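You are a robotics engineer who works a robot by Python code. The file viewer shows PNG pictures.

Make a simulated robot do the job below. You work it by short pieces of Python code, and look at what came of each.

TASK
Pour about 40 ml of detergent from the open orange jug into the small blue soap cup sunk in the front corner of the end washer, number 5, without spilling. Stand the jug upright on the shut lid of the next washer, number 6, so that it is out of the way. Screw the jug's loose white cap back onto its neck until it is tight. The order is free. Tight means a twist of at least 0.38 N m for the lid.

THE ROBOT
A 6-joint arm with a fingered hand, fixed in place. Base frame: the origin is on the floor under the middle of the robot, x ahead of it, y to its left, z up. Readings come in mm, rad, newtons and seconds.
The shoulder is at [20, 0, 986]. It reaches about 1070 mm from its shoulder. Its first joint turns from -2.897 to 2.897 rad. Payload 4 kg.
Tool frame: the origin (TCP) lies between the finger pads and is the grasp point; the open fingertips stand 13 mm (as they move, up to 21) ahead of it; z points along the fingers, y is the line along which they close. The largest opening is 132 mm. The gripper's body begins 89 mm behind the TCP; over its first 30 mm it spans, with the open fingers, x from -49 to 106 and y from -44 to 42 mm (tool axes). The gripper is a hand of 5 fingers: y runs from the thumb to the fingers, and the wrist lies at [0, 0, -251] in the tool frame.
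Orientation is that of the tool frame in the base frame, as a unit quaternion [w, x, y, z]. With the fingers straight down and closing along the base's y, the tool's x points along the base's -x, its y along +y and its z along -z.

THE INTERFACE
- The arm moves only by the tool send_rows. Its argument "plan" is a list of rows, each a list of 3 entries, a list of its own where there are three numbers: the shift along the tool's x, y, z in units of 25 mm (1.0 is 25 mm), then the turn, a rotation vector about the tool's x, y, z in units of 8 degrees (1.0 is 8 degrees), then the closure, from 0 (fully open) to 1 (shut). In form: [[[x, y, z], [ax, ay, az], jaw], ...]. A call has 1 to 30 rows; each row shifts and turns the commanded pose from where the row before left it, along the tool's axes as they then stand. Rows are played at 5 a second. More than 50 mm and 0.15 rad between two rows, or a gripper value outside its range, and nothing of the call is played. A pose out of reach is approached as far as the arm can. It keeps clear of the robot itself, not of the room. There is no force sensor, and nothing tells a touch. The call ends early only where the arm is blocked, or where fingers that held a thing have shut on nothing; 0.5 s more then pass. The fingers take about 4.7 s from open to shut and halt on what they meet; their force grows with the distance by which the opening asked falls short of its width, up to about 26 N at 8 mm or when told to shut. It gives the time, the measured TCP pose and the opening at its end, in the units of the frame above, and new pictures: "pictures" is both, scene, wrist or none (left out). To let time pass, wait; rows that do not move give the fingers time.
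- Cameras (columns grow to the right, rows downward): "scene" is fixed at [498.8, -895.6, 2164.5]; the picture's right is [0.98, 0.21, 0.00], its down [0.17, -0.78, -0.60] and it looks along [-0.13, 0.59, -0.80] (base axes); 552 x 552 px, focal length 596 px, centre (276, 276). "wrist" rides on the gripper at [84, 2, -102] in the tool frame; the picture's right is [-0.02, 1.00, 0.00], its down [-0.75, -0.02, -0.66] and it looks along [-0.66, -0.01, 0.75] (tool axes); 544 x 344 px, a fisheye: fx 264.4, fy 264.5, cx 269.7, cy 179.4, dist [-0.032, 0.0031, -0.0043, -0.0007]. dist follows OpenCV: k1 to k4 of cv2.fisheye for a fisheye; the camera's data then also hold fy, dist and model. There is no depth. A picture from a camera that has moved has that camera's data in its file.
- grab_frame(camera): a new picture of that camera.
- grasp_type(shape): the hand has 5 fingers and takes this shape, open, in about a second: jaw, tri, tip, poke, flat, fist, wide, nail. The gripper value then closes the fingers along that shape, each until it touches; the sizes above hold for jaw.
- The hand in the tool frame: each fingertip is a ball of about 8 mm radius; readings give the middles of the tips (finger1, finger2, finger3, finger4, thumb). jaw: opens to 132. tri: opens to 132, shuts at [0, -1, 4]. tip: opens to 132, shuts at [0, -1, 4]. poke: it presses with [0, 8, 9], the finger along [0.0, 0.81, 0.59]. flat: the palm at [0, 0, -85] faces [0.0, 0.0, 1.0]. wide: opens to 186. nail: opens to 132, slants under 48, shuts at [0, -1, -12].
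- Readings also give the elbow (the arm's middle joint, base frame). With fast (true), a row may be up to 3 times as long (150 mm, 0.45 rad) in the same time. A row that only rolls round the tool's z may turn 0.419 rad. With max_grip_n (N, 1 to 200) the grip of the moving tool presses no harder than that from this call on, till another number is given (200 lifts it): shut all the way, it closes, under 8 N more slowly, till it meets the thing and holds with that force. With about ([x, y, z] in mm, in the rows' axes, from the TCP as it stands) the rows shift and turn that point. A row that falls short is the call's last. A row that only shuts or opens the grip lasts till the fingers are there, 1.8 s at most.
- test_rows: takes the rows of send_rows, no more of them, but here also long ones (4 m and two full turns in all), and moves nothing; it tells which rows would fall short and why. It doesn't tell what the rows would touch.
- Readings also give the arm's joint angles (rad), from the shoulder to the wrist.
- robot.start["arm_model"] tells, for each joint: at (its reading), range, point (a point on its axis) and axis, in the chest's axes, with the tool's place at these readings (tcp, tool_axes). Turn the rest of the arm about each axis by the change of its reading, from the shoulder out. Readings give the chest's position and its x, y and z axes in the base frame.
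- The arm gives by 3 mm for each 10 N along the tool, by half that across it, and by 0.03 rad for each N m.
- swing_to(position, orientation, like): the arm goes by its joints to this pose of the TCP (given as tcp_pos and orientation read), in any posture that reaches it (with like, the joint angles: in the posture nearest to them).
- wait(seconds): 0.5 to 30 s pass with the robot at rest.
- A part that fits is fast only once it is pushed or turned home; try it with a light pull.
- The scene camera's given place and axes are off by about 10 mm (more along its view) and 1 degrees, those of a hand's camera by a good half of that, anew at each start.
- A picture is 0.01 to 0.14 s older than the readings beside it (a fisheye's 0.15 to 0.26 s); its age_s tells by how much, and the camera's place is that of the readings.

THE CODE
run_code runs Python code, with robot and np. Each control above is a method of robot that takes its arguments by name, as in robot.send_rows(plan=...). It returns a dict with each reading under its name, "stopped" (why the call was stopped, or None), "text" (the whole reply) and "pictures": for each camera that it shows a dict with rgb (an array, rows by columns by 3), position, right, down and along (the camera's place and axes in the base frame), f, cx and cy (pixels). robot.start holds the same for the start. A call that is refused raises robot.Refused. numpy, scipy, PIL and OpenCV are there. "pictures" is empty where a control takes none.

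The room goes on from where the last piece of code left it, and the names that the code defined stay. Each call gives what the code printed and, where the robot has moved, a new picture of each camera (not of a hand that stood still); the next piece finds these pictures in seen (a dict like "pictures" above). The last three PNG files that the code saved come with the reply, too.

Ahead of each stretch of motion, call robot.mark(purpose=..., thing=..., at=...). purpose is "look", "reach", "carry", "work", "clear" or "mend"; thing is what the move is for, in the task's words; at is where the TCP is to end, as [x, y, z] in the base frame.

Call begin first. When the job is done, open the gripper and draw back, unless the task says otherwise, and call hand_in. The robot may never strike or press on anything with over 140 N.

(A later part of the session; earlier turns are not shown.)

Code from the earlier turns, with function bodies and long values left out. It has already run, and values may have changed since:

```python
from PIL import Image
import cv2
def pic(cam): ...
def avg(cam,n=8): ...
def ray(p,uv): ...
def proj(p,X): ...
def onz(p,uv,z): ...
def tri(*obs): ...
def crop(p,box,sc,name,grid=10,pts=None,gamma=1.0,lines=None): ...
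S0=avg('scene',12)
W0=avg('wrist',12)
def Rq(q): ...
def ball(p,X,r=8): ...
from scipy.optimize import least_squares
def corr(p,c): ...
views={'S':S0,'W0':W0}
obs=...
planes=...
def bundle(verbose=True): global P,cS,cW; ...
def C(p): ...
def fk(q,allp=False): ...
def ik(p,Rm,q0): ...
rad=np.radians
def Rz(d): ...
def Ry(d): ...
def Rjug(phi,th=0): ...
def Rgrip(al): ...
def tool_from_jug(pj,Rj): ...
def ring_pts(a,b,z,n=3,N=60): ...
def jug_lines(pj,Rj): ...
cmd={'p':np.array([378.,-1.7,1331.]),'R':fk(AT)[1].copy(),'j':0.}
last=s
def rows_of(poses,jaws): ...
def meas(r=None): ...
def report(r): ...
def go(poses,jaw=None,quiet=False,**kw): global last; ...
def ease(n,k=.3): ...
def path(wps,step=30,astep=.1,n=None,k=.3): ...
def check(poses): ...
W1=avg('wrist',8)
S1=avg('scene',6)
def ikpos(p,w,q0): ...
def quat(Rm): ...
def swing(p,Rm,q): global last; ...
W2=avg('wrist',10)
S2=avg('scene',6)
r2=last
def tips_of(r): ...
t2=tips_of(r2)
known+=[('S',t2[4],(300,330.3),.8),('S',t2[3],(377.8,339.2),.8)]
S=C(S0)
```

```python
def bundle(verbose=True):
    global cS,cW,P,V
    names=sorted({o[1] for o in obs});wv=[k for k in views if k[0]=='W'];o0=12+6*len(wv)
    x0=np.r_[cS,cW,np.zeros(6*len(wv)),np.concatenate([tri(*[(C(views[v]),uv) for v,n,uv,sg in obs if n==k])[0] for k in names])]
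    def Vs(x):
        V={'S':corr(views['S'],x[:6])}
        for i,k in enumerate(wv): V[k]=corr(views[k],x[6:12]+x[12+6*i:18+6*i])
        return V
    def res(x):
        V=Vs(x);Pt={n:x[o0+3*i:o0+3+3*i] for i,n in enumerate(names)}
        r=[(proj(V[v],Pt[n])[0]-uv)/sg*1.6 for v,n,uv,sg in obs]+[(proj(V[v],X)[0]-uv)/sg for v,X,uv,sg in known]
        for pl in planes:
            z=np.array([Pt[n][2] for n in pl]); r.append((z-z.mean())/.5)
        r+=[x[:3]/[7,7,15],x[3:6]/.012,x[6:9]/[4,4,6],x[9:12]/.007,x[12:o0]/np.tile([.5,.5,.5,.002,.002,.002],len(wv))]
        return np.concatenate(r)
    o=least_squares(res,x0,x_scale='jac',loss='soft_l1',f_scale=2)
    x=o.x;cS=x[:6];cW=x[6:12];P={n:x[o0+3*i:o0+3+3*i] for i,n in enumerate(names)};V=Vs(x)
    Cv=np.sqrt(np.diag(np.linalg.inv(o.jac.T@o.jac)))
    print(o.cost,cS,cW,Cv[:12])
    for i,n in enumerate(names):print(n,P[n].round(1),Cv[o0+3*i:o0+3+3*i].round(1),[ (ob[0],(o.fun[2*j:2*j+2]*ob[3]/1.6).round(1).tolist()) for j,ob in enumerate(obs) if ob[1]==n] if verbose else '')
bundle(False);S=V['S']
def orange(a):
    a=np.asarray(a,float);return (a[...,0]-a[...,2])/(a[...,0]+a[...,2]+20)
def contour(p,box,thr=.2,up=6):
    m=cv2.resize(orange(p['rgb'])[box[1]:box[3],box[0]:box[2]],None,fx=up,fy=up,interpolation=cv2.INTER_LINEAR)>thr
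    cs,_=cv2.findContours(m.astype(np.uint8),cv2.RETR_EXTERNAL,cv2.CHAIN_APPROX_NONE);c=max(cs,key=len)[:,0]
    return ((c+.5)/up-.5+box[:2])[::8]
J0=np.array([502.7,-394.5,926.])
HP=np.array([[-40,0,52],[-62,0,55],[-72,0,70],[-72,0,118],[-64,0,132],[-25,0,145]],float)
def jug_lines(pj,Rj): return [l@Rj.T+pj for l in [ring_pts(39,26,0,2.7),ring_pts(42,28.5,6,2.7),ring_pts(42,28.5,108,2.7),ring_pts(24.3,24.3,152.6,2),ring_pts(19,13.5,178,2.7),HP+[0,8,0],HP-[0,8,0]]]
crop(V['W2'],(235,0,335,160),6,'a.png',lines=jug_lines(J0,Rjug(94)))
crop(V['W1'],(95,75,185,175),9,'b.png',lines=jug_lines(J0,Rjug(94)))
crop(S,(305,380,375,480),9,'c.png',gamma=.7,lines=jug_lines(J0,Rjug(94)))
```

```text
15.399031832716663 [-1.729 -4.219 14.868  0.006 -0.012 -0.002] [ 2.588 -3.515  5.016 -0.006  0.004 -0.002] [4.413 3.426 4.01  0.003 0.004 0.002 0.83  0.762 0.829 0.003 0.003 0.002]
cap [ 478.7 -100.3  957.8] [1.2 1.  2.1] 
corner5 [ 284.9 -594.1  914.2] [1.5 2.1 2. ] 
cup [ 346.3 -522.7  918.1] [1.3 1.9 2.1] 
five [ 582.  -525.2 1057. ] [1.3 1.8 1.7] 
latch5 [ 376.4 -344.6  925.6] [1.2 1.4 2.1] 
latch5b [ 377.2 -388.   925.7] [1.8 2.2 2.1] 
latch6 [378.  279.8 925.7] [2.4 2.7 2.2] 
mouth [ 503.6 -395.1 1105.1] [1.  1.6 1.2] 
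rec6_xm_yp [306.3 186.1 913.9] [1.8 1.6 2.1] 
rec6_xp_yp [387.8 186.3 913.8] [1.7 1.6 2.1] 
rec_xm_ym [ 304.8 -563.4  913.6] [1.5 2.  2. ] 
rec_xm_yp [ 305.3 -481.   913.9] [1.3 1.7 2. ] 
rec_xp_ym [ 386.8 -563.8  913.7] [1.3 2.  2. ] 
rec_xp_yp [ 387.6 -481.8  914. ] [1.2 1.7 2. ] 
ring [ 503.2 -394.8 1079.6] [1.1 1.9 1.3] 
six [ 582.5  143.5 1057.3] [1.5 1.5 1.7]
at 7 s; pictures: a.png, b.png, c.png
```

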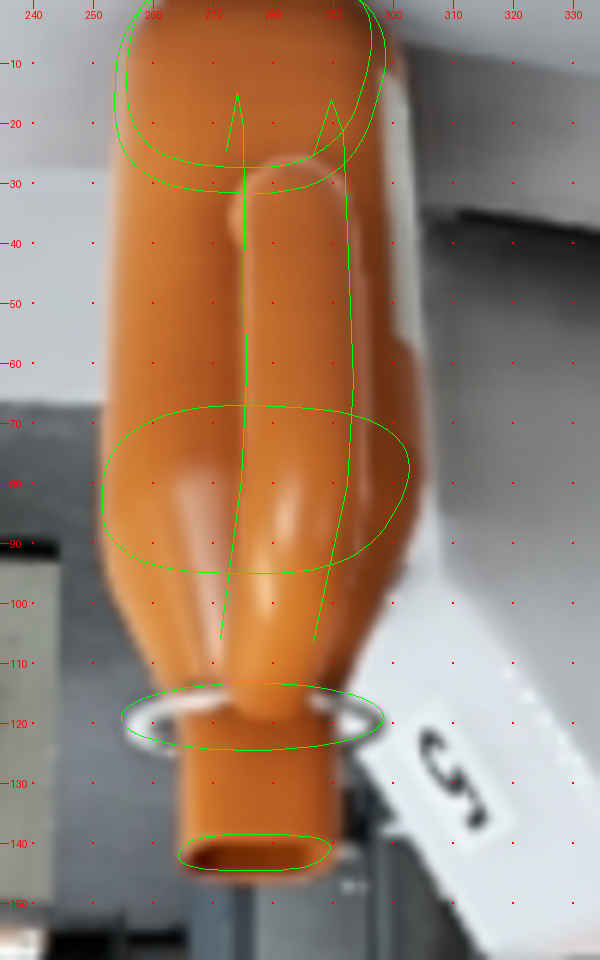

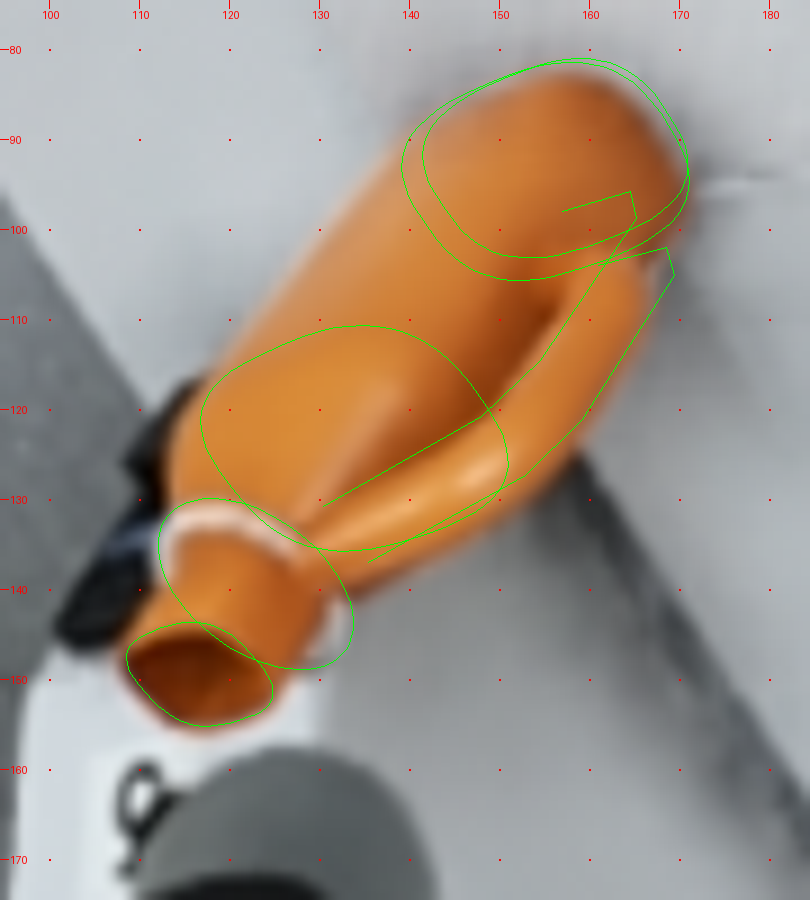

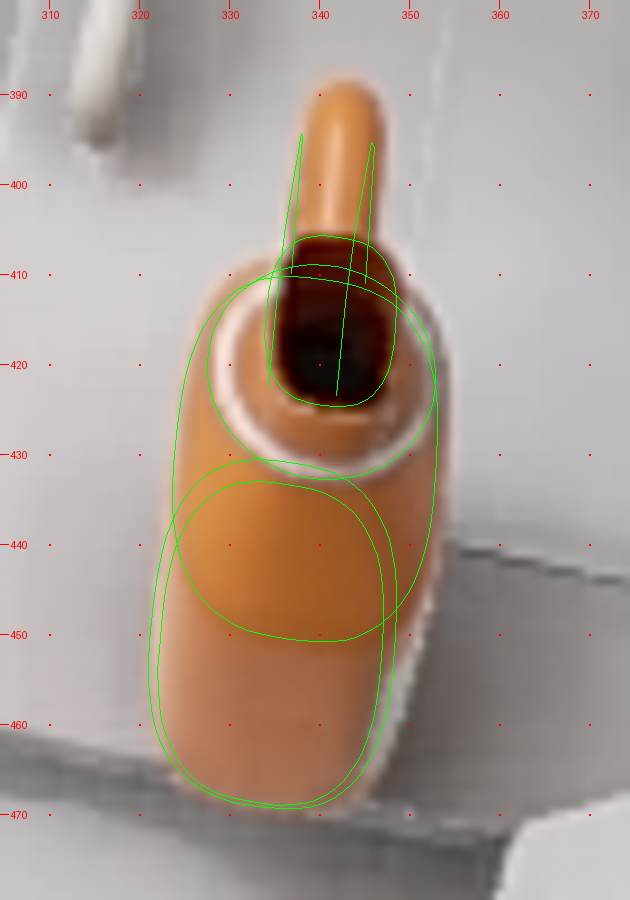

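```python
J0=np.array([504,-395,928.])
for z in (1040,1060,1070,1080): print((onz(S,(342.7,388.2),z)-J0)@Rjug(94))
def onplane(p,uv,X,n):
    o,d=ray(p,uv);return o+d*((X-o)@n)/(d@n)
for uv in [(162,106),(157,117),(153,124),(147,129),(140,133),(131,138)]:
    print(uv,(onplane(V['W1'],uv,J0,Rjug(94)[:,1])-J0)@Rjug(94))
G=np.array([-11,0,86.])
pg,Rg=tool_from_jug(J0,Rjug(94))
print(pg,(onz(S,(342.7,388.2),1065)-pg)@Rg)
pre=pg-85*Rg[:,2]+[0,0,8]
pa=path([(pre,Rjug(94.5)@Rgrip(28)),(pg-25*Rg[:,2],Rg)],25,.08)
check(pa)
```

```text
[-89.829  -0.707 112.   ]
[-79.484  -1.476 132.   ]
[-74.311  -1.86  142.   ]
[-69.138  -2.244 152.   ]
(162, 106) [-61.391   0.     74.355]
(157, 117) [-68.918   0.    110.674]
(153, 124) [-70.342   0.    130.538]
(147, 129) [-61.146  -0.    140.552]
(140, 133) [-46.211   0.    146.026]
(131, 138) [-25.558  -0.    152.507]
[ 503.233 -384.027 1014.   ] [-18.372  -1.668 -81.277]
[ 472. -242. 1146.] [-0.04  0.2   0.    1.85  1.1   0.6  -1.  ] 0.0 cam [ 451. -104. 1145.] J4 [ 410.   15. 1334.]
[ 475. -247. 1135.] [-0.04  0.22  0.    1.87  1.09  0.57 -0.97] 0.0 cam [ 455. -109. 1131.] J4 [ 415.   15. 1320.]
[ 481. -255. 1120.] [-0.03  0.25  0.    1.9   1.1   0.5  -0.91] 0.0 cam [ 463. -117. 1109.] J4 [ 423.   14. 1298.]
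[ 487. -268. 1101.] [-0.03  0.31  0.    1.94  1.11  0.42 -0.84] 0.0 cam [ 471. -130. 1082.] J4 [ 434.   11. 1269.]
[ 492. -282. 1084.] [-0.01  0.36  0.    1.96  1.12  0.35 -0.77] 0.0 cam [ 479. -145. 1057.] J4 [ 445.    6. 1242.]
[ 496. -297. 1068.] [ 0.01  0.41  0.    1.98  1.13  0.28 -0.72] 0.0 cam [ 485. -162. 1035.] J4 [ 454.   -2. 1217.]
[ 499. -313. 1053.] [ 0.03  0.45  0.    1.99  1.13  0.23 -0.68] 0.0 cam [ 488. -179. 1016.] J4 [ 461.  -14. 1196.]
[ 500. -331. 1040.] [ 0.07  0.48  0.    1.99  1.12  0.18 -0.66] 0.0 cam [ 491. -198. 1000.] J4 [ 467.  -29. 1180.]
[ 501. -347. 1032.] [ 0.1   0.51  0.    1.99  1.11  0.14 -0.65] 0.0 cam [ 492. -214.  990.] J4 [ 470.  -44. 1170.]
[ 502. -357. 1026.] [ 0.12  0.52  0.    1.99  1.11  0.12 -0.65] 0.0 cam [ 492. -225.  984.] J4 [ 472.  -53. 1164.]
[ 502. -361. 1025.] [ 0.12  0.53  0.    1.99  1.11  0.11 -0.65] 0.0 cam [ 492. -229.  982.] J4 [ 473.  -57. 1161.]
every row is in reach
fingertips at the last pose, as now bent (base frame): [[575.0, -346.0, 991.0], [575.0, -356.0, 1012.0], [576.0, -366.0, 1033.0], [577.0, -376.0, 1054.0], [426.0, -369.0, 1023.0]]
at 7 s; pictures: scene, wrist
```

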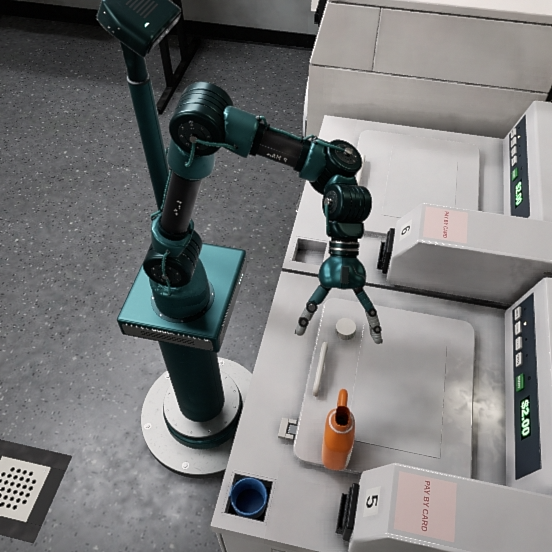

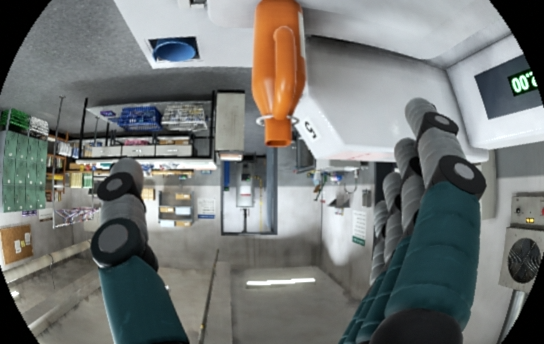

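```python
def safe(poses):
    t=robot.test_rows(plan=rows_of(poses,[cmd['j']]*len(poses)))['text']
    assert 'every row is in reach' in t,t
    return poses
pg,Rg=tool_from_jug(J0,Rjug(95))
pre=pg-85*Rg[:,2]+[0,0,8]
pa=safe(path([(pre,Rjug(95.5)@Rgrip(28)),(pg-10*Rg[:,2],Rg)],25,.08))
go(pa,np.linspace(0,.33,len(pa)+1)[1:]);print(last['fingertips'])
W3=avg('wrist',8);S3=avg('scene',8);r3=last
HP=np.array([[-40,0,68],[-61,0,73],[-69,0,110],[-70,0,130],[-61,0,140],[-22,0,152]],float)
def jug_lines(pj,Rj): return [l@Rj.T+pj for l in [ring_pts(39,27,0,2.7),ring_pts(42,29.5,6,2.7),ring_pts(42,29.5,114,2.7),ring_pts(24.3,24.3,151.6,2),ring_pts(19,13.5,177.5,2.7),HP+[0,8.5,0],HP-[0,8.5,0]]]
crop(C(S3),(295,350,395,480),8,'a.png',gamma=.7,lines=jug_lines(J0,Rjug(95))+[ball(S,t) for t in tips_of(last)])
crop(C(W3),(0,0,544,344),2,'b.png',grid=20,lines=jug_lines(J0,Rjug(95)))
```

```text
t 9.6 stop None tcp [ 501.7 -375.2 1017.3] err [-0.6 -0.2 -0.9] fkerr [ 0.3 -0.2  0.6] rot [ 0.001  0.002 -0.001] fkrot [0.0002, -0.0003, 0.0014] w 88.1 q [0.157, 0.534, 0.0, 1.99, 1.079, 0.066, -0.654]
[[34.6, 52.3, 4.9], [12.6, 52.5, 5.4], [-11.9, 52.5, 4.5], [-35.3, 52.2, 5.4], [-0.3, -55.6, 3.8]]
at 10 s; pictures: scene, wrist, a.png, b.png
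```

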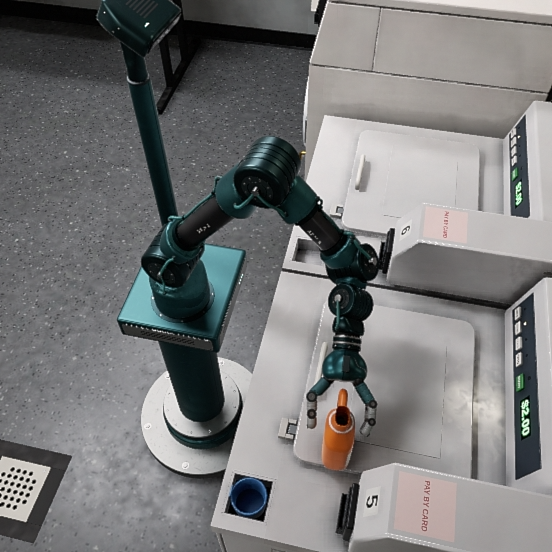

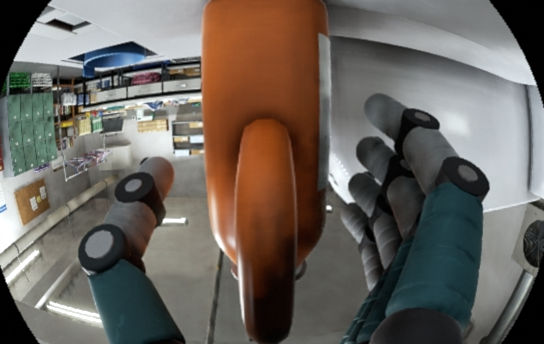

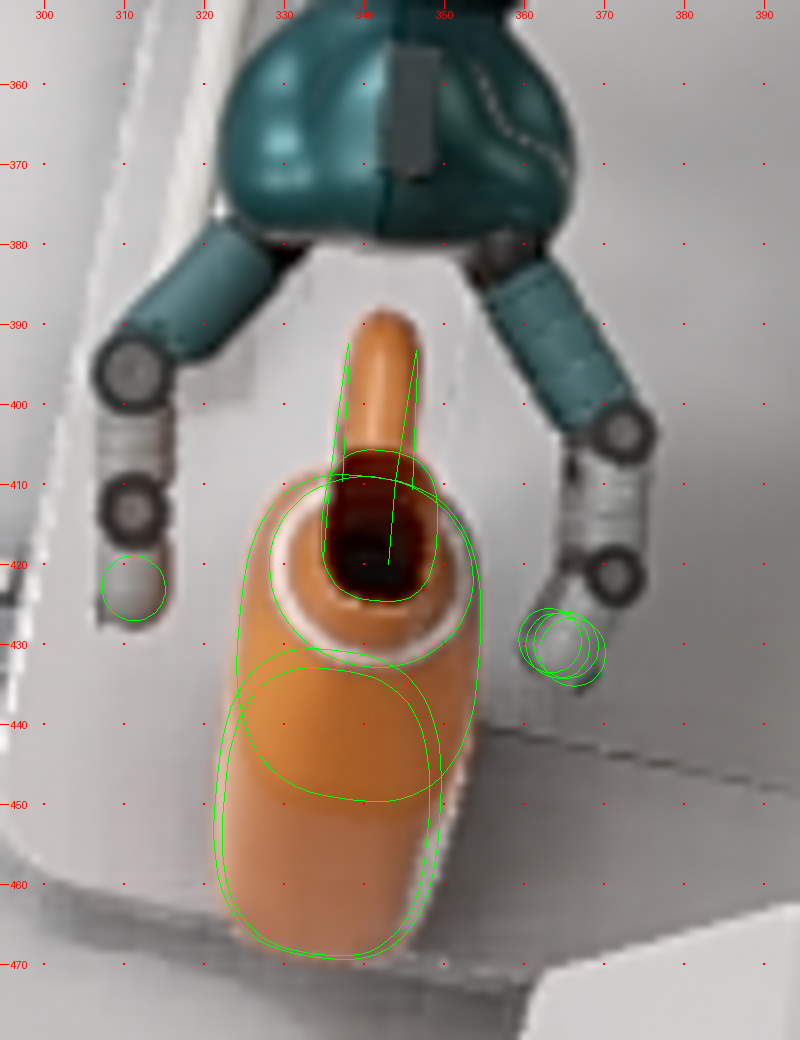

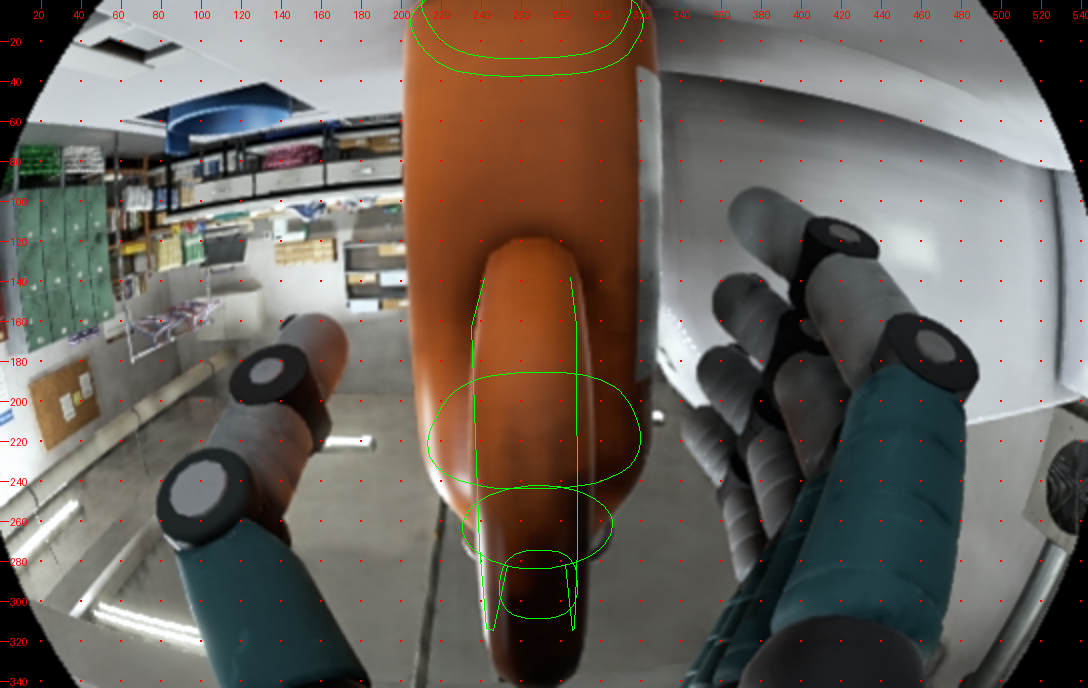

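```python
pg2=pg+2*Rg[:,2]+0.8*Rg[:,1]
pa=path([(pg2,Rg)],n=3)
go(pa+[pa[-1]]*3,[.37,.41,.45,1,1,1]);print(last['fingertips'])
W4=avg('wrist',8);S4=avg('scene',16);r4=last
crop(C(S4),(295,350,395,480),8,'a.png',gamma=.7,lines=jug_lines(J0,Rjug(95))+[ball(S,t) for t in tips_of(last)])
```

```text
t 12.5 stop None tcp [ 503.7 -385.3 1012.1] err [-0.3  0.5 -1.1] fkerr [ 0.1 -0.2  0.1] rot [-0.001  0.002  0.001] fkrot [0.0002, 0.0011, 0.0017] w 51.5 q [0.18, 0.548, 0.0, 1.979, 1.065, 0.049, -0.66]
[[35.0, 32.6, 5.4], [11.8, 33.0, 5.0], [-12.6, 34.0, 4.7], [-34.9, 32.0, 4.8], [-1.2, -36.2, 3.2]]
at 13 s; pictures: scene, wrist, a.png
```

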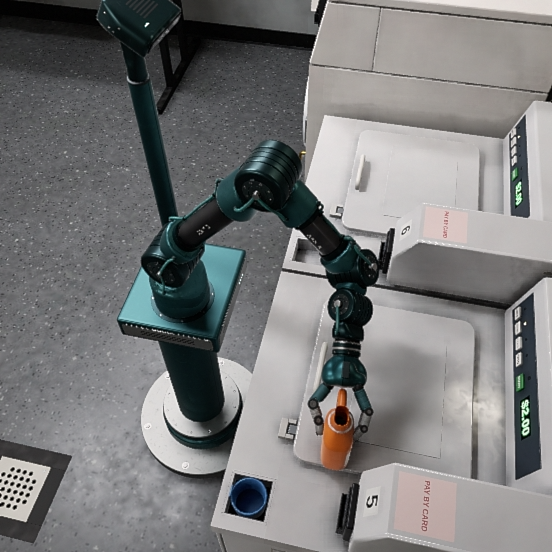

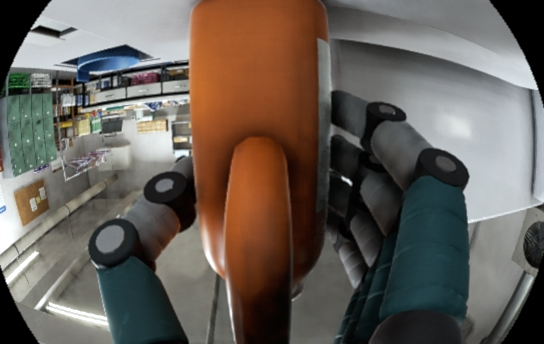

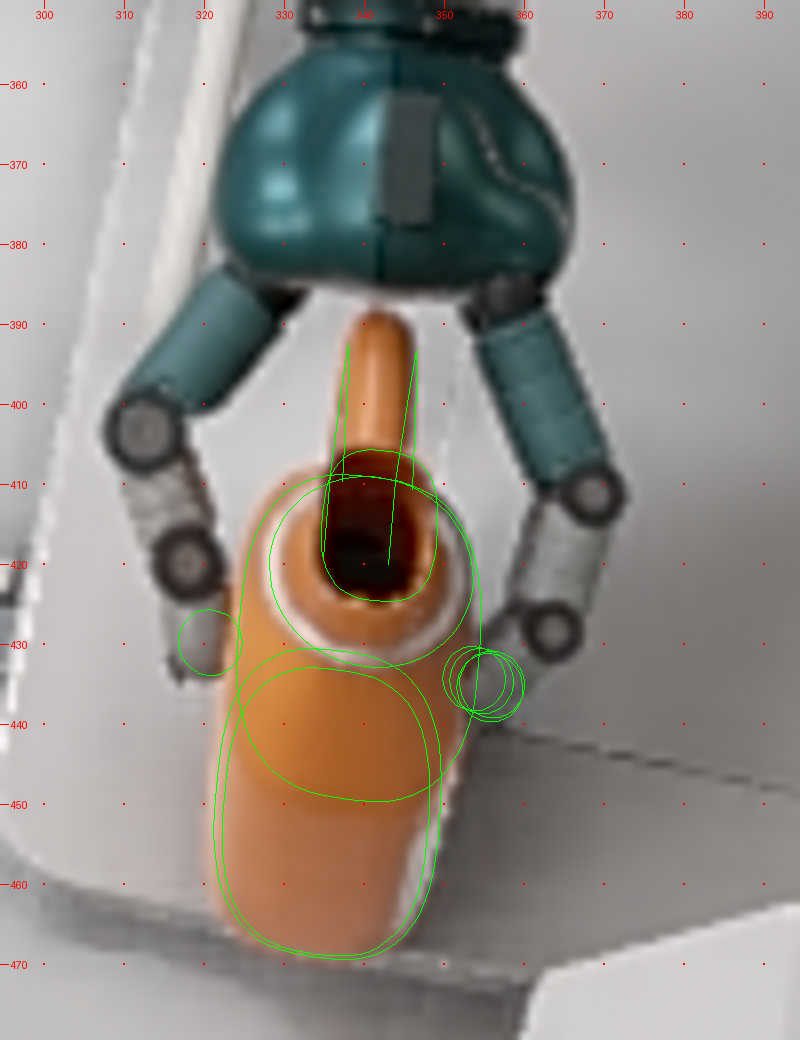

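```python
SE=dict(S);SE['rgb']=(12*S0['rgb']+6*S1['rgb']+6*S2['rgb']+8*S3['rgb'])/32
def circ(c,r,z=None,N=60):
    t=np.linspace(0,2*np.pi,N);return np.c_[c[0]+r*np.cos(t),c[1]+r*np.sin(t),np.full(N,c[2] if z is None else z)]
cup=P['cup']
crop(SE,(222,470,276,524),18,'a.png',gamma=.5)
q=dict(SE);q['rgb']=np.clip(SE['rgb']*4,0,255);crop(q,(328,400,356,432),25,'b.png',gamma=.8,grid=5)
print(SE['rgb'][405:427,341].round())
print(SE['rgb'][474:518,249].round())
crop(W0,(310,0,380,55),12,'c.png')
```

```text
[[197. 128.  89.]
 [ 93.  36.  10.]
 [ 50.   2.   0.]
 [ 49.   7.   1.]
 [ 41.   3.   0.]
 [ 39.   4.   0.]
 [ 38.   6.   3.]
 [ 31.   2.   0.]
 [ 28.   3.   1.]
 [ 25.   4.   2.]
 [ 16.   1.   0.]
 [ 11.   2.   0.]
 [  5.   0.   0.]
 [  4.   0.   0.]
 [  7.   3.   2.]
 [  5.   2.   2.]
 [  3.   2.   2.]
 [  4.   2.   1.]
 [  8.   0.   0.]
 [ 28.   0.   0.]
 [ 85.  35.   9.]
 [141.  76.  41.]]
[[189. 186. 186.]
 [198. 196. 197.]
 [114. 118. 126.]
 [ 38.  55.  77.]
 [ 92. 122. 156.]
 [ 36.  68. 107.]
 [ 22.  52.  87.]
 [ 20.  46.  79.]
 [ 15.  39.  68.]
 [ 14.  35.  62.]
 [  6.  22.  47.]
 [  0.  12.  34.]
 [  2.  11.  32.]
 [  4.  11.  31.]
 [  3.   9.  26.]
 [  0.   3.  16.]
 [  1.   3.  13.]
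 [  2.   4.  14.]
 [  2.   4.  15.]
 [  2.   4.  16.]
 [  2.   5.  19.]
 [  3.   6.  22.]
 [  3.   7.  24.]
 [  4.   8.  26.]
 [  3.   8.  27.]
 [  3.   9.  27.]
 [  3.   9.  28.]
 [  4.  11.  30.]
 [  4.  12.  31.]
 [  6.  14.  34.]
 [  9.  19.  39.]
 [ 12.  24.  44.]
 [ 14.  27.  48.]
 [ 16.  30.  52.]
 [ 19.  34.  57.]
 [ 22.  37.  61.]
 [ 22.  39.  64.]
 [ 20.  39.  67.]
 [ 20.  46.  79.]
 [ 66.  99. 137.]
 [ 80. 110. 144.]
 [ 23.  42.  65.]
 [ 12.  22.  34.]
 [ 20.  23.  30.]]
at 13 s; pictures: a.png, b.png, c.png
```

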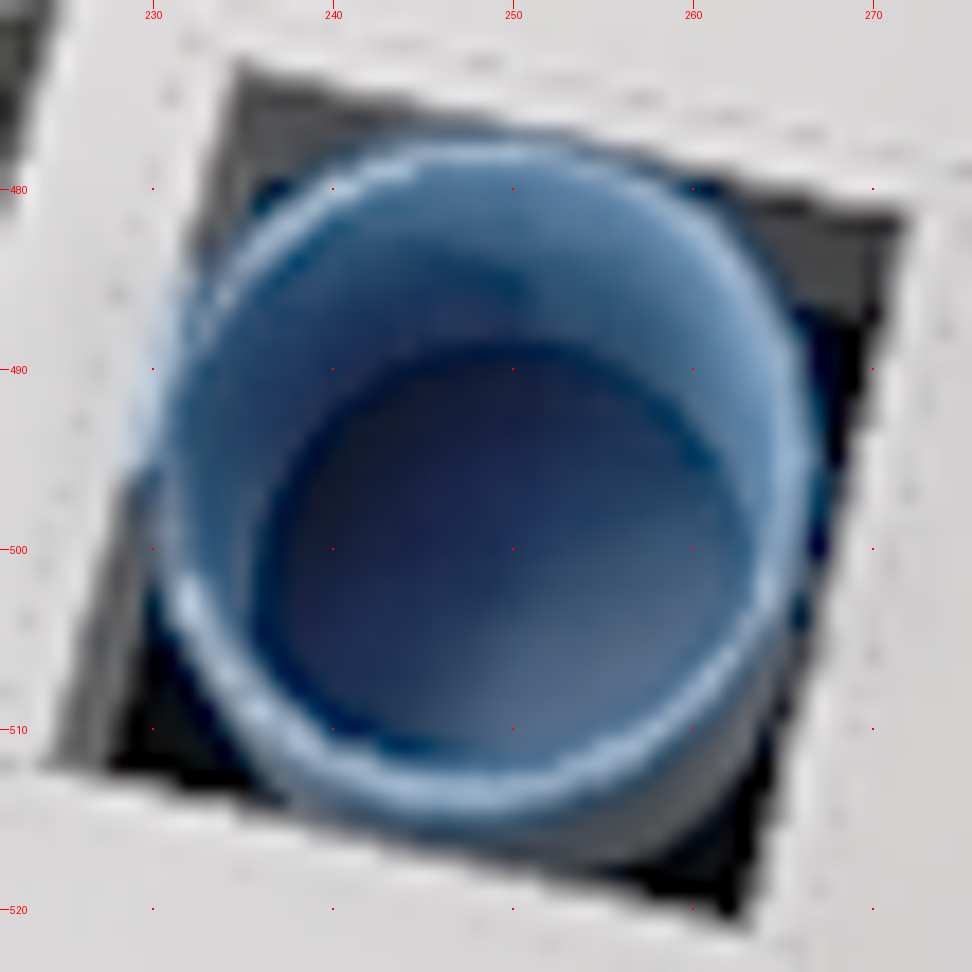

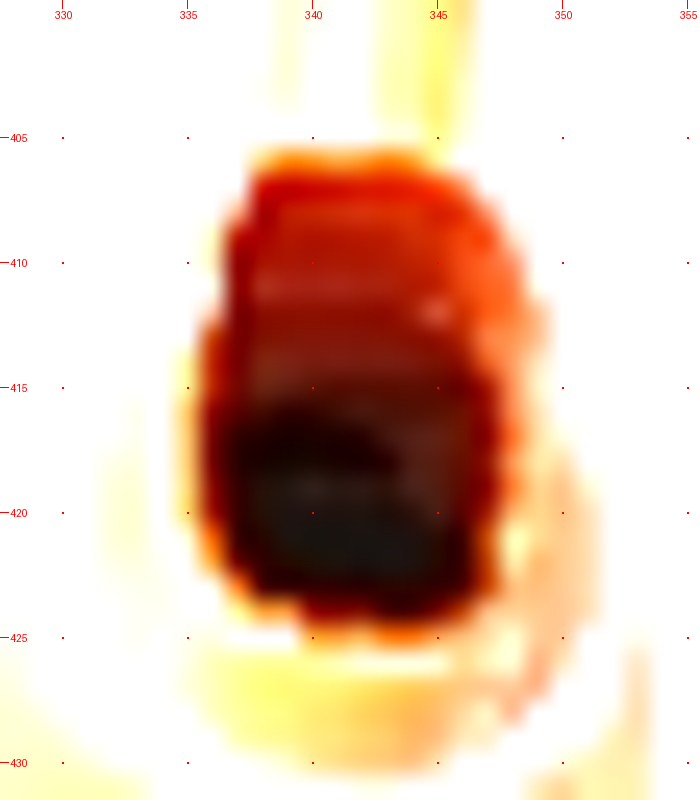

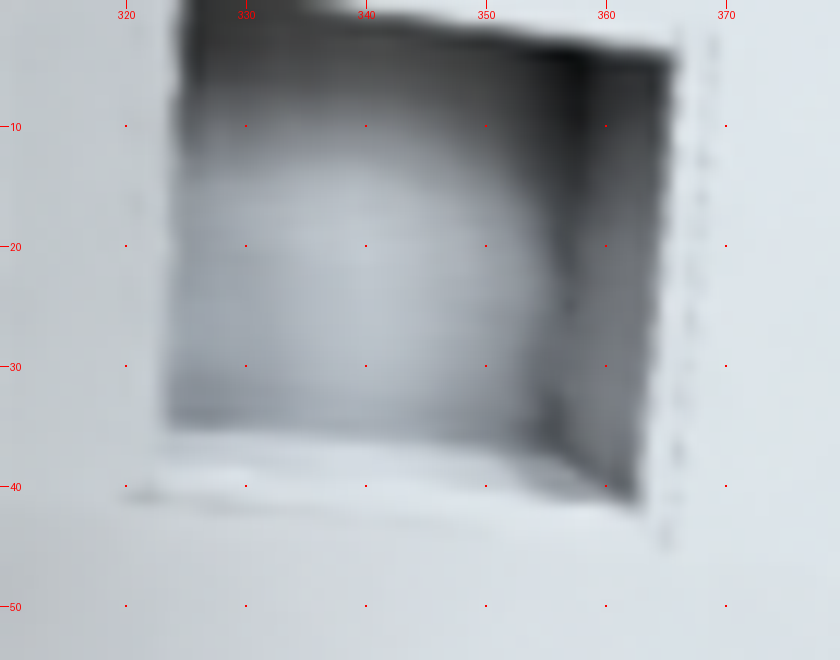

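```python
from scipy.ndimage import map_coordinates
def lum(a): return np.asarray(a,float)@[.299,.587,.114]
def radial(img,c,angs,r0,r1,mode):
    out=[];rr=np.arange(r0,r1,.05)
    for a in angs:
        d=np.array([np.cos(rad(a)),-np.sin(rad(a))]);pr=map_coordinates(img,[c[1]+rr*d[1],c[0]+rr*d[0]],order=3)
        i=np.argmax(pr) if mode=='max' else np.argmax(np.gradient(pr)*mode)
        out.append(c+rr[i]*d)
    return np.array(out)
Y=lum(SE['rgb'])
rim=radial(Y,np.array([248.3,495.8]),list(range(-170,60,10))+list(range(80,140,10)),16,18.8,'max')
X=np.array([onz(S,uv,918) for uv in rim])
o=least_squares(lambda x:np.hypot(X[:,0]-x[0],X[:,1]-x[1])-x[2],[346,-522,35],loss='soft_l1',f_scale=.3);print(o.x,o.fun.std());cc=o.x[:2]
fl=radial(Y,np.array([249.4,502.5]),range(25,195,6),12.5,15.3,1)
def fitlevel(pts,rfun=None):
    f=lambda x:np.array([np.linalg.norm(onz(S,uv,x[0])[:2]-cc)-(x[1] if rfun is None else rfun(x[0])) for uv in pts])
    o=least_squares(f,[870,29] if rfun is None else [880],loss='soft_l1',f_scale=.3);return o.x,o.fun.std(),np.sqrt(np.diag(np.linalg.inv(o.jac.T@o.jac)))*o.fun.std()
print(fitlevel(fl))
# recess depth from washer 6
for z in (855,860,865,870): print(z,onz(V['W0'],(355.5,37.5),z),onz(S,(270,486.8),z))
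for v in (416,418,419): print(onplane(S,(341,v),J0+Rjug(95)@[-40,0,0],Rjug(95)[:,0]))
zf,rf=fitlevel(fl)[0]
crop(SE,(222,470,276,524),18,'a.png',gamma=.5,lines=[circ(cc,o.x[2],918),circ(cc,rf,zf)])
crop(C(W4),(55,25,175,85),9,'b.png',gamma=.7,lines=[circ(cc,37,918),circ(cc,34.3,918),circ(cc,35,900)])
```

```text
[ 345.123 -522.051   35.552] 0.31119159409425184
(array([868.621,  30.191]), np.float64(0.6484281208927646), array([2.21 , 0.614]))
855 [391.036 188.979 855.   ] [ 379.444 -475.688  855.   ]
860 [390.192 187.351 860.   ] [ 379.886 -477.258  860.   ]
865 [389.348 185.723 865.   ] [ 380.329 -478.827  865.   ]
870 [388.504 184.095 870.   ] [ 380.772 -480.397  870.   ]
[ 503.137 -354.923 1014.568]
[ 503.879 -354.858 1005.058]
[ 504.253 -354.825 1000.258]
at 13 s; pictures: a.png, b.png
```

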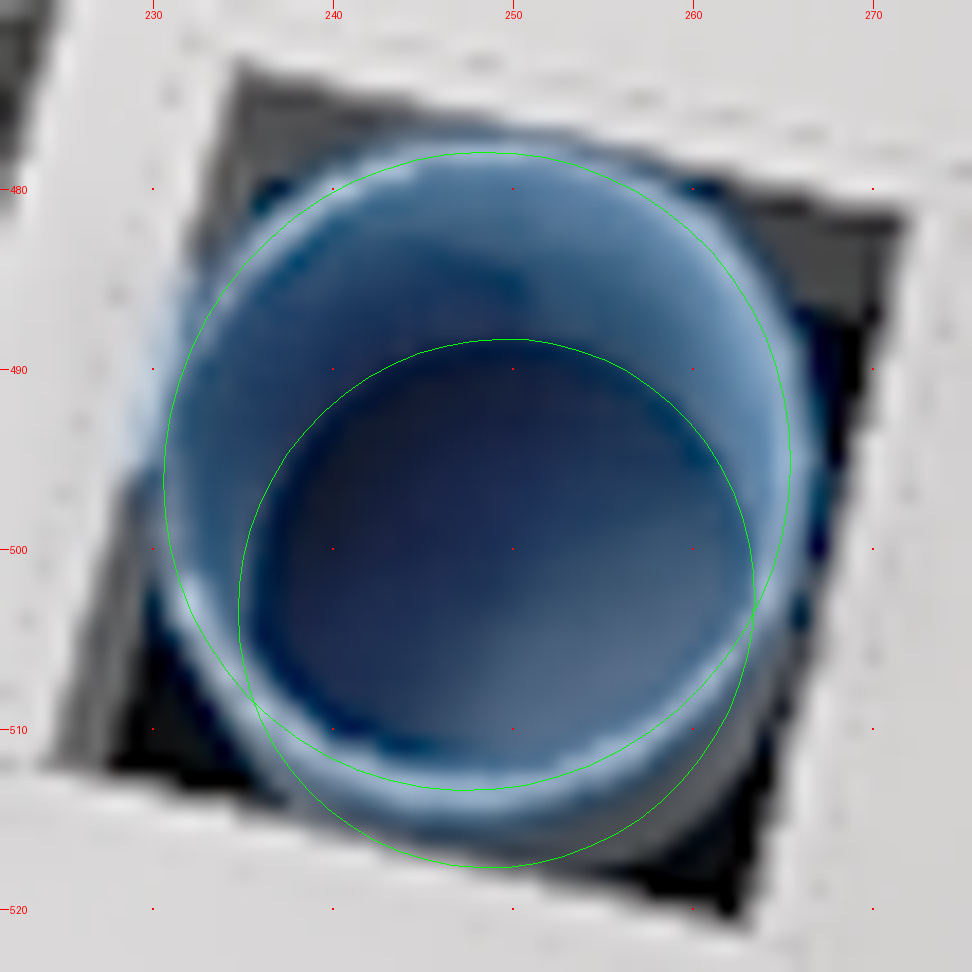

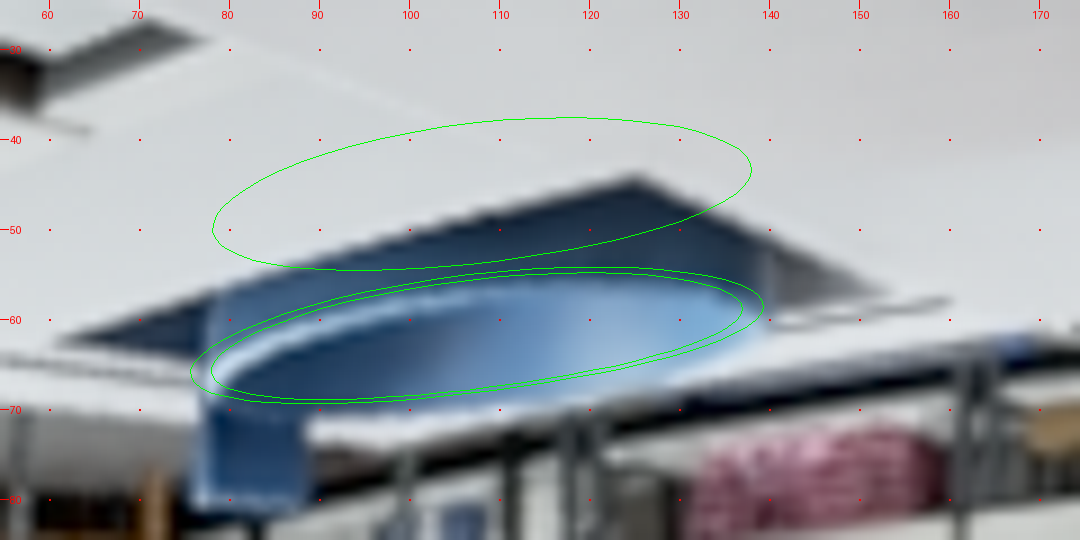

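```python
Jg=np.array([502.4,-395,928.]);Rjg=Rjug(95)
Gp=Rjg.T@(cmd['p']-Jg);GR=Rjg.T@cmd['R'];print(Gp)
def tool_from_jug(pj,Rj): return pj+Rj@Gp,Rj@GR
def jug_from_tool(p,Rm):
    Rj=Rm@GR.T;return p-Rj@Gp,Rj
LIP=np.array([20,0,177.])
gx,gy,gz=np.meshgrid(np.arange(-42,42.1,1),np.arange(-30,30.1,1),np.arange(2.5,178,1),indexing='ij')
aa=np.interp(gz,[0,6,114,152,178],[37,40.5,40.5,17.5,17.5]);bb=aa*.67
ins=(abs(gx/aa)**2.8+abs(gy/bb)**2.8)<1;VX=np.c_[gx[ins],gy[ins],gz[ins]]
def vol(th,h=0): return (((VX-[18.5,0,177])@Ry(th).T)[:,2]<h).sum()/1000
print(len(VX)/1000,(VX[:,2]<75).sum()/1000,[(t,round(vol(t))) for t in (30,40,50,55,60,65,70,72,74,76,78,80,82,84,86,88,90,95)])
PH=121.5;fd=Rjug(PH)[:,0]
hull=np.concatenate([ring_pts(42,29.5,z,2.8) for z in np.arange(0,115,6)])
def lipz(th): return 914+11-((hull-LIP)@Ry(th).T)[:,2].min()
def pour_pose(th,dz=0,back=8,side=0):
    Rj=Rjug(PH,th);lp=np.r_[cc,lipz(th)+dz]-back*fd+side*Rjug(PH)[:,1]
    return tool_from_jug(lp-Rj@LIP,Rj)
def ground(X):
    x,y=X[:,0],X[:,1];g=np.where(x>280,914,0.)
    for dy in (0,668):
        g=np.where((x>405)&(y>-445+dy)&(y<0+dy),928,g)
        g=np.where((x>372)&(x<415)&(y>-392+dy)&(y<-340+dy),927,g)
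        g=np.where((x>425)&(x<455)&(y>-295+dy)&(y<-145+dy),958,g)
        g=np.where((x>520)&(y>-595+dy)&(y<-463+dy),np.interp(x,[550,612],[1025,1100]),g)
    return g
def clear(poses):
    for p,Rm in poses:
        pj,Rj=jug_from_tool(p,Rm);X=hull@Rj.T+pj;c=(p+Rm@[95,0,-102])[None]
        print(p.round(),'tilt',np.degrees(np.arccos(Rj[2,2])).round(1),'lip',(pj+Rj@LIP).round(),'gap',(X[:,2]-ground(X)).min().round(),'cam',(c[:,2]-ground(c)).round())
print([(t,round(lipz(t))) for t in (50,60,70,75,80,85)])
w1=tool_from_jug(Jg+[-5,0,25],Rjug(95.5,0));w2=tool_from_jug(np.array([410,-400,975]),Rjug(107,16));w3=pour_pose(50,12)
pa=path([w1,w2,w3],20,.065);clear(pa);check(pa)
```

```text
[-9.048  2.394 85.155]
525.582 279.045 [(30, 517), (40, 514), (50, 501), (55, 487), (60, 466), (65, 437), (70, 392), (72, 368), (74, 340), (76, 312), (78, 283), (80, 254), (82, 225), (84, 197), (86, 169), (88, 142), (90, 116), (95, 54)]
[(50, 1056), (60, 1033), (70, 1006), (75, 992), (80, 977), (85, 962)]
[ 504. -386. 1016.] tilt 0.0 lip [ 504. -415. 1108.] gap 3.0 cam [45.]
[ 503. -386. 1021.] tilt 0.0 lip [ 503. -415. 1113.] gap 8.0 cam [50.]
[ 502. -386. 1030.] tilt 0.1 lip [ 502. -415. 1122.] gap 16.0 cam [58.]
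[ 499. -386. 1038.] tilt 0.0 lip [ 500. -415. 1129.] gap 24.0 cam [66.]
[ 495. -386. 1042.] tilt 0.5 lip [ 495. -416. 1134.] gap 29.0 cam [72.]
[ 486. -389. 1047.] tilt 1.8 lip [ 487. -421. 1138.] gap 32.0 cam [80.]
[ 472. -394. 1052.] tilt 4.2 lip [ 475. -430. 1141.] gap 35.0 cam [60.]
[ 454. -401. 1056.] tilt 7.4 lip [ 460. -441. 1143.] gap 37.0 cam [72.]
[ 436. -407. 1058.] tilt 11.2 lip [ 445. -453. 1143.] gap 37.0 cam [128.]
[ 420. -413. 1059.] tilt 15.0 lip [ 432. -463. 1140.] gap 36.0 cam [138.]
[ 407. -416. 1059.] tilt 18.8 lip [ 423. -471. 1137.] gap 34.0 cam [147.]
[ 394. -419. 1059.] tilt 22.4 lip [ 413. -478. 1133.] gap 33.0 cam [156.]
[ 381. -422. 1058.] tilt 25.8 lip [ 404. -485. 1128.] gap 45.0 cam [163.]
[ 369. -425. 1057.] tilt 29.1 lip [ 394. -491. 1123.] gap 44.0 cam [170.]
[ 356. -428. 1055.] tilt 32.4 lip [ 385. -496. 1117.] gap 42.0 cam [176.]
[ 345. -431. 1053.] tilt 35.5 lip [ 377. -501. 1111.] gap 40.0 cam [181.]
[ 333. -433. 1050.] tilt 38.7 lip [ 368. -505. 1103.] gap 37.0 cam [1099.]
[ 323. -435. 1046.] tilt 41.5 lip [ 361. -508. 1095.] gap 34.0 cam [1102.]
[ 315. -436. 1042.] tilt 43.9 lip [ 355. -511. 1088.] gap 32.0 cam [1103.]
[ 309. -437. 1039.] tilt 46.0 lip [ 350. -513. 1082.] gap 29.0 cam [1104.]
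[ 304. -437. 1036.] tilt 47.6 lip [ 346. -514. 1076.] gap 27.0 cam [1105.]
[ 300. -438. 1033.] tilt 48.8 lip [ 343. -515. 1072.] gap 25.0 cam [1105.]
[ 298. -438. 1032.] tilt 49.6 lip [ 342. -515. 1069.] gap 24.0 cam [1105.]
[ 296. -438. 1031.] tilt 50.0 lip [ 341. -515. 1068.] gap 23.0 cam [1105.]
[ 504. -386. 1016.] [ 0.18  0.54  0.    1.98  1.07  0.05 -0.67] 0.0 cam [ 492. -254.  973.] J4 [ 474.  -82. 1155.]
[ 503. -386. 1021.] [ 0.18  0.53  0.    1.98  1.07  0.05 -0.68] 0.0 cam [ 491. -254.  978.] J4 [ 472.  -82. 1160.]
[ 502. -386. 1030.] [ 0.18  0.52  0.    1.97  1.07  0.06 -0.69] 0.0 cam [ 490. -254.  986.] J4 [ 470.  -82. 1168.]
[ 499. -386. 1038.] [ 0.18  0.5   0.    1.98  1.06  0.07 -0.71] 0.0 cam [ 487. -254.  994.] J4 [ 466.  -82. 1176.]
[ 495. -386. 1042.] [ 0.19  0.48  0.    1.99  1.05  0.06 -0.73] 0.0 cam [ 481. -254. 1000.] J4 [ 459.  -84. 1183.]
[ 486. -389. 1047.] [ 0.21  0.44  0.    2.01  1.    0.06 -0.75] 0.0 cam [ 469. -256. 1008.] J4 [ 445.  -91. 1195.]
[ 472. -394. 1052.] [ 0.25  0.38  0.    2.05  0.93  0.06 -0.8 ] 0.0 cam [ 450. -260. 1018.] J4 [ 423. -104. 1212.]
[ 454. -401. 1056.] [ 0.31  0.32  0.    2.08  0.83  0.06 -0.88] 0.0 cam [ 427. -266. 1030.] J4 [ 395. -122. 1232.]
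[ 436. -407. 1058.] [ 0.39  0.25  0.    2.1   0.71  0.08 -0.96] 0.0 cam [ 403. -273. 1042.] J4 [ 367. -142. 1251.]
[ 420. -413. 1059.] [ 0.47  0.2   0.    2.11  0.6   0.12 -1.05] 0.0 cam [ 381. -279. 1052.] J4 [ 341. -163. 1268.]
[ 407. -416. 1059.] [ 0.54  0.17  0.    2.1   0.49  0.17 -1.13] 0.0 cam [ 362. -284. 1061.] J4 [ 321. -181. 1281.]
[ 394. -419. 1059.] [ 0.61  0.15  0.    2.09  0.4   0.23 -1.2 ] 0.0 cam [ 345. -289. 1070.] J4 [ 303. -198. 1292.]
[ 381. -422. 1058.] [ 0.67  0.13  0.    2.08  0.33  0.3  -1.26] 0.0 cam [ 329. -294. 1077.] J4 [ 288. -214. 1301.]
[ 369. -425. 1057.] [ 0.73  0.13  0.    2.06  0.26  0.36 -1.31] 0.0 cam [ 314. -300. 1084.] J4 [ 275. -230. 1307.]
[ 356. -428. 1055.] [ 0.79  0.12  0.    2.04  0.21  0.43 -1.36] 0.0 cam [ 300. -306. 1090.] J4 [ 264. -244. 1313.]
[ 345. -431. 1053.] [ 0.83  0.13  0.    2.02  0.16  0.49 -1.4 ] 0.0 cam [ 287. -311. 1095.] J4 [ 255. -259. 1317.]
[ 333. -433. 1050.] [ 0.88  0.14  0.    2.    0.12  0.56 -1.44] 0.0 cam [ 274. -317. 1099.] J4 [ 247. -272. 1319.]
[ 323. -435. 1046.] [ 0.91  0.15  0.    1.98  0.09  0.61 -1.47] 0.0 cam [ 263. -322. 1102.] J4 [ 240. -285. 1320.]
[ 315. -436. 1042.] [ 0.94  0.16  0.    1.96  0.06  0.66 -1.5 ] 0.0 cam [ 255. -326. 1103.] J4 [ 235. -295. 1321.]
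[ 309. -437. 1039.] [ 0.96  0.17  0.    1.95  0.04  0.69 -1.52] 0.0 cam [ 248. -330. 1104.] J4 [ 231. -304. 1320.]
[ 304. -437. 1036.] [ 0.98  0.18  0.    1.94  0.03  0.72 -1.54] 0.0 cam [ 242. -333. 1105.] J4 [ 228. -311. 1319.]
[ 300. -438. 1033.] [ 0.99  0.18  0.    1.93  0.02  0.74 -1.55] 0.0 cam [ 238. -335. 1105.] J4 [ 226. -317. 1318.]
[ 298. -438. 1032.] [ 1.    0.19  0.    1.93  0.01  0.76 -1.56] 0.0 cam [ 236. -337. 1105.] J4 [ 225. -320. 1318.]
[ 296. -438. 1031.] [ 1.01  0.19  0.    1.92  0.01  0.76 -1.56] 0.0 cam [ 235. -337. 1105.] J4 [ 224. -322. 1317.]
every row is in reach
fingertips at the last pose, as now bent (base frame): [[307.0, -394.0, 1017.0], [320.0, -412.0, 1023.0], [333.0, -432.0, 1029.0], [342.0, -452.0, 1035.0], [266.0, -458.0, 1028.0]]
at 13 s; pictures: scene, wrist
```

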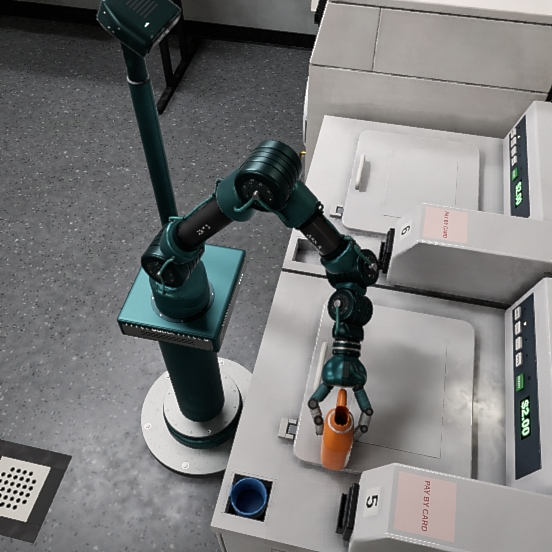

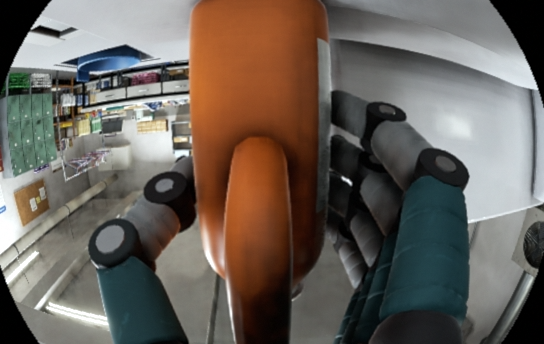

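```python
robot.mark(purpose='carry',thing='orange jug to the soap cup',at=w3[0].round().tolist())
go(safe(pa[:5]));print(last['fingertips'])
W5=avg('wrist',6)
def side(a,b,name,box=(0,0,544,344),sc=2):
    im=np.concatenate([np.asarray(x['rgb'])[box[1]:box[3],box[0]:box[2]] for x in (a,b)],1).astype(np.uint8)
    Image.fromarray(im).resize((im.shape[1]*sc,im.shape[0]*sc),Image.BICUBIC).save(name)
def diffim(a,b,name,sc=2):
    A,B=lum(a['rgb']),lum(b['rgb']);im=(255*(np.stack([A,B,B],-1)/255)**.6).astype(np.uint8)
    Image.fromarray(im).resize((im.shape[1]*sc,im.shape[0]*sc),Image.BICUBIC).save(name)
diffim(W4,W5,'a.png')
```

```text
t 13.8 stop None tcp [ 494.1 -386.  1042.3] err [-0.6  0.4  0.1] fkerr [ 0.2  0.1 -0. ] rot [-0.002 -0.006 -0.   ] fkrot [0.0014, -0.0056, 0.0011] w 51.5 q [0.188, 0.48, 0.0, 1.99, 1.052, 0.061, -0.721]
[[35.4, 31.7, 7.0], [11.8, 33.0, 5.0], [-12.6, 34.0, 4.7], [-34.9, 32.0, 4.8], [-1.2, -36.2, 3.2]]
at 14 s; pictures: scene, wrist, a.png
```

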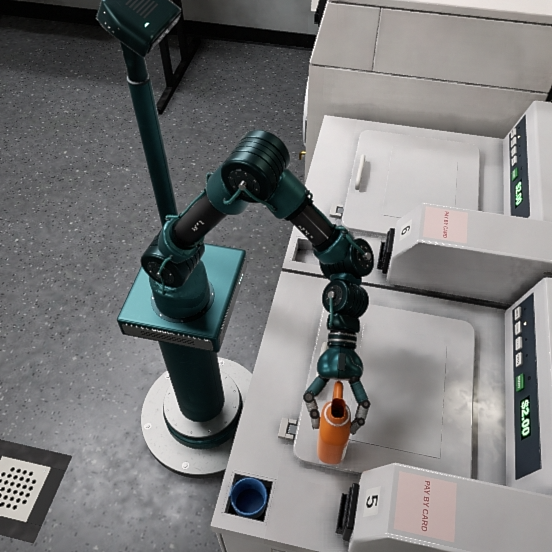

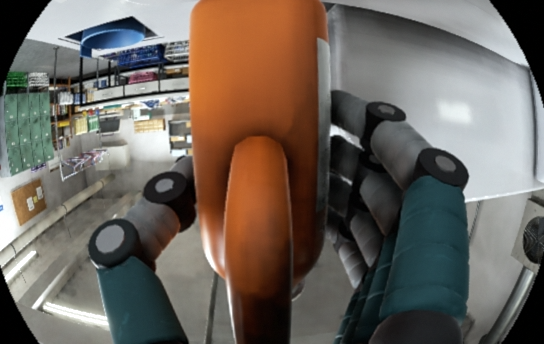

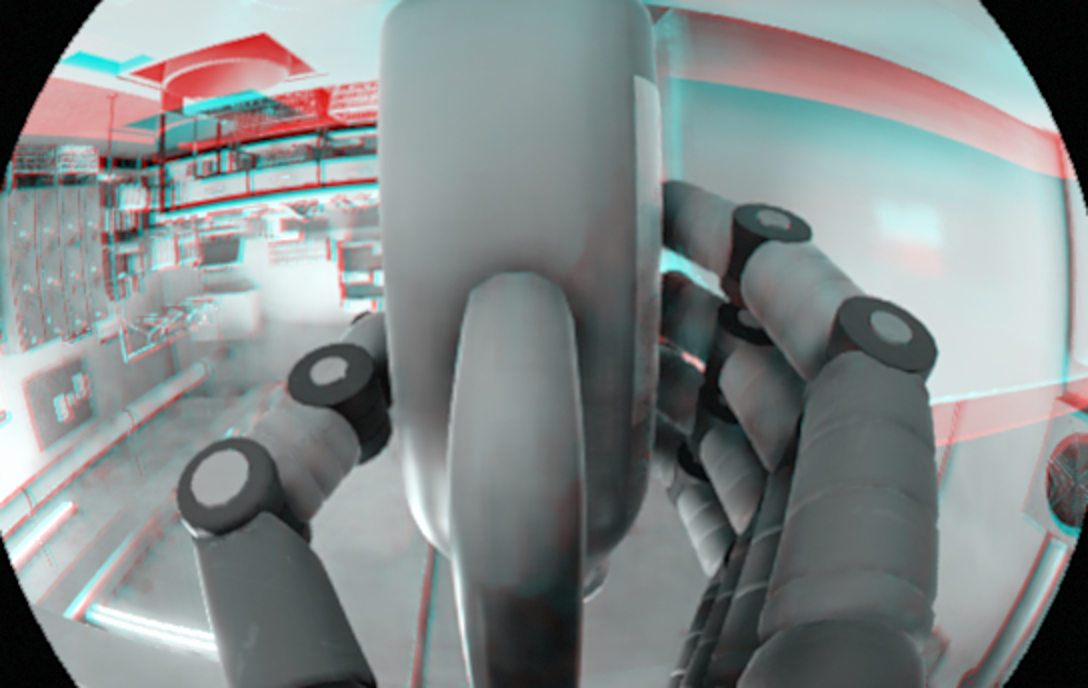

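```python
go(safe(pa[5:]));print(last['fingertips'])
W6=avg('wrist',4);S6=avg('scene',8)
def jug_now(): return jug_from_tool(*fk(np.array(last['joint angles'])))
pj,Rj=jug_now();print(pj+Rj@LIP,np.degrees(np.arccos(Rj[2,2])))
crop(C(S6),(190,400,300,530),8,'a.png',gamma=.6,lines=jug_lines(pj,Rj)[2:5])
diffim(W5,W6,'b.png')
```

```text
t 17.9 stop None tcp [ 296.6 -438.9 1031.3] err [ 0.1 -0.8  0.5] fkerr [ 0.7 -0.1  0.8] rot [-0.004 -0.    -0.001] fkrot [-0.0036, -0.0017, 0.0003] w 51.4 q [1.007, 0.192, 0.0, 1.922, 0.0, 0.764, -1.557]
[[35.4, 31.7, 7.0], [11.8, 33.0, 5.0], [-12.6, 34.0, 4.7], [-34.9, 32.0, 4.8], [-1.2, -36.2, 3.2]]
[ 341.512 -515.359 1068.546] 49.904688839451104
at 18 s; pictures: scene, wrist, a.png, b.png
```

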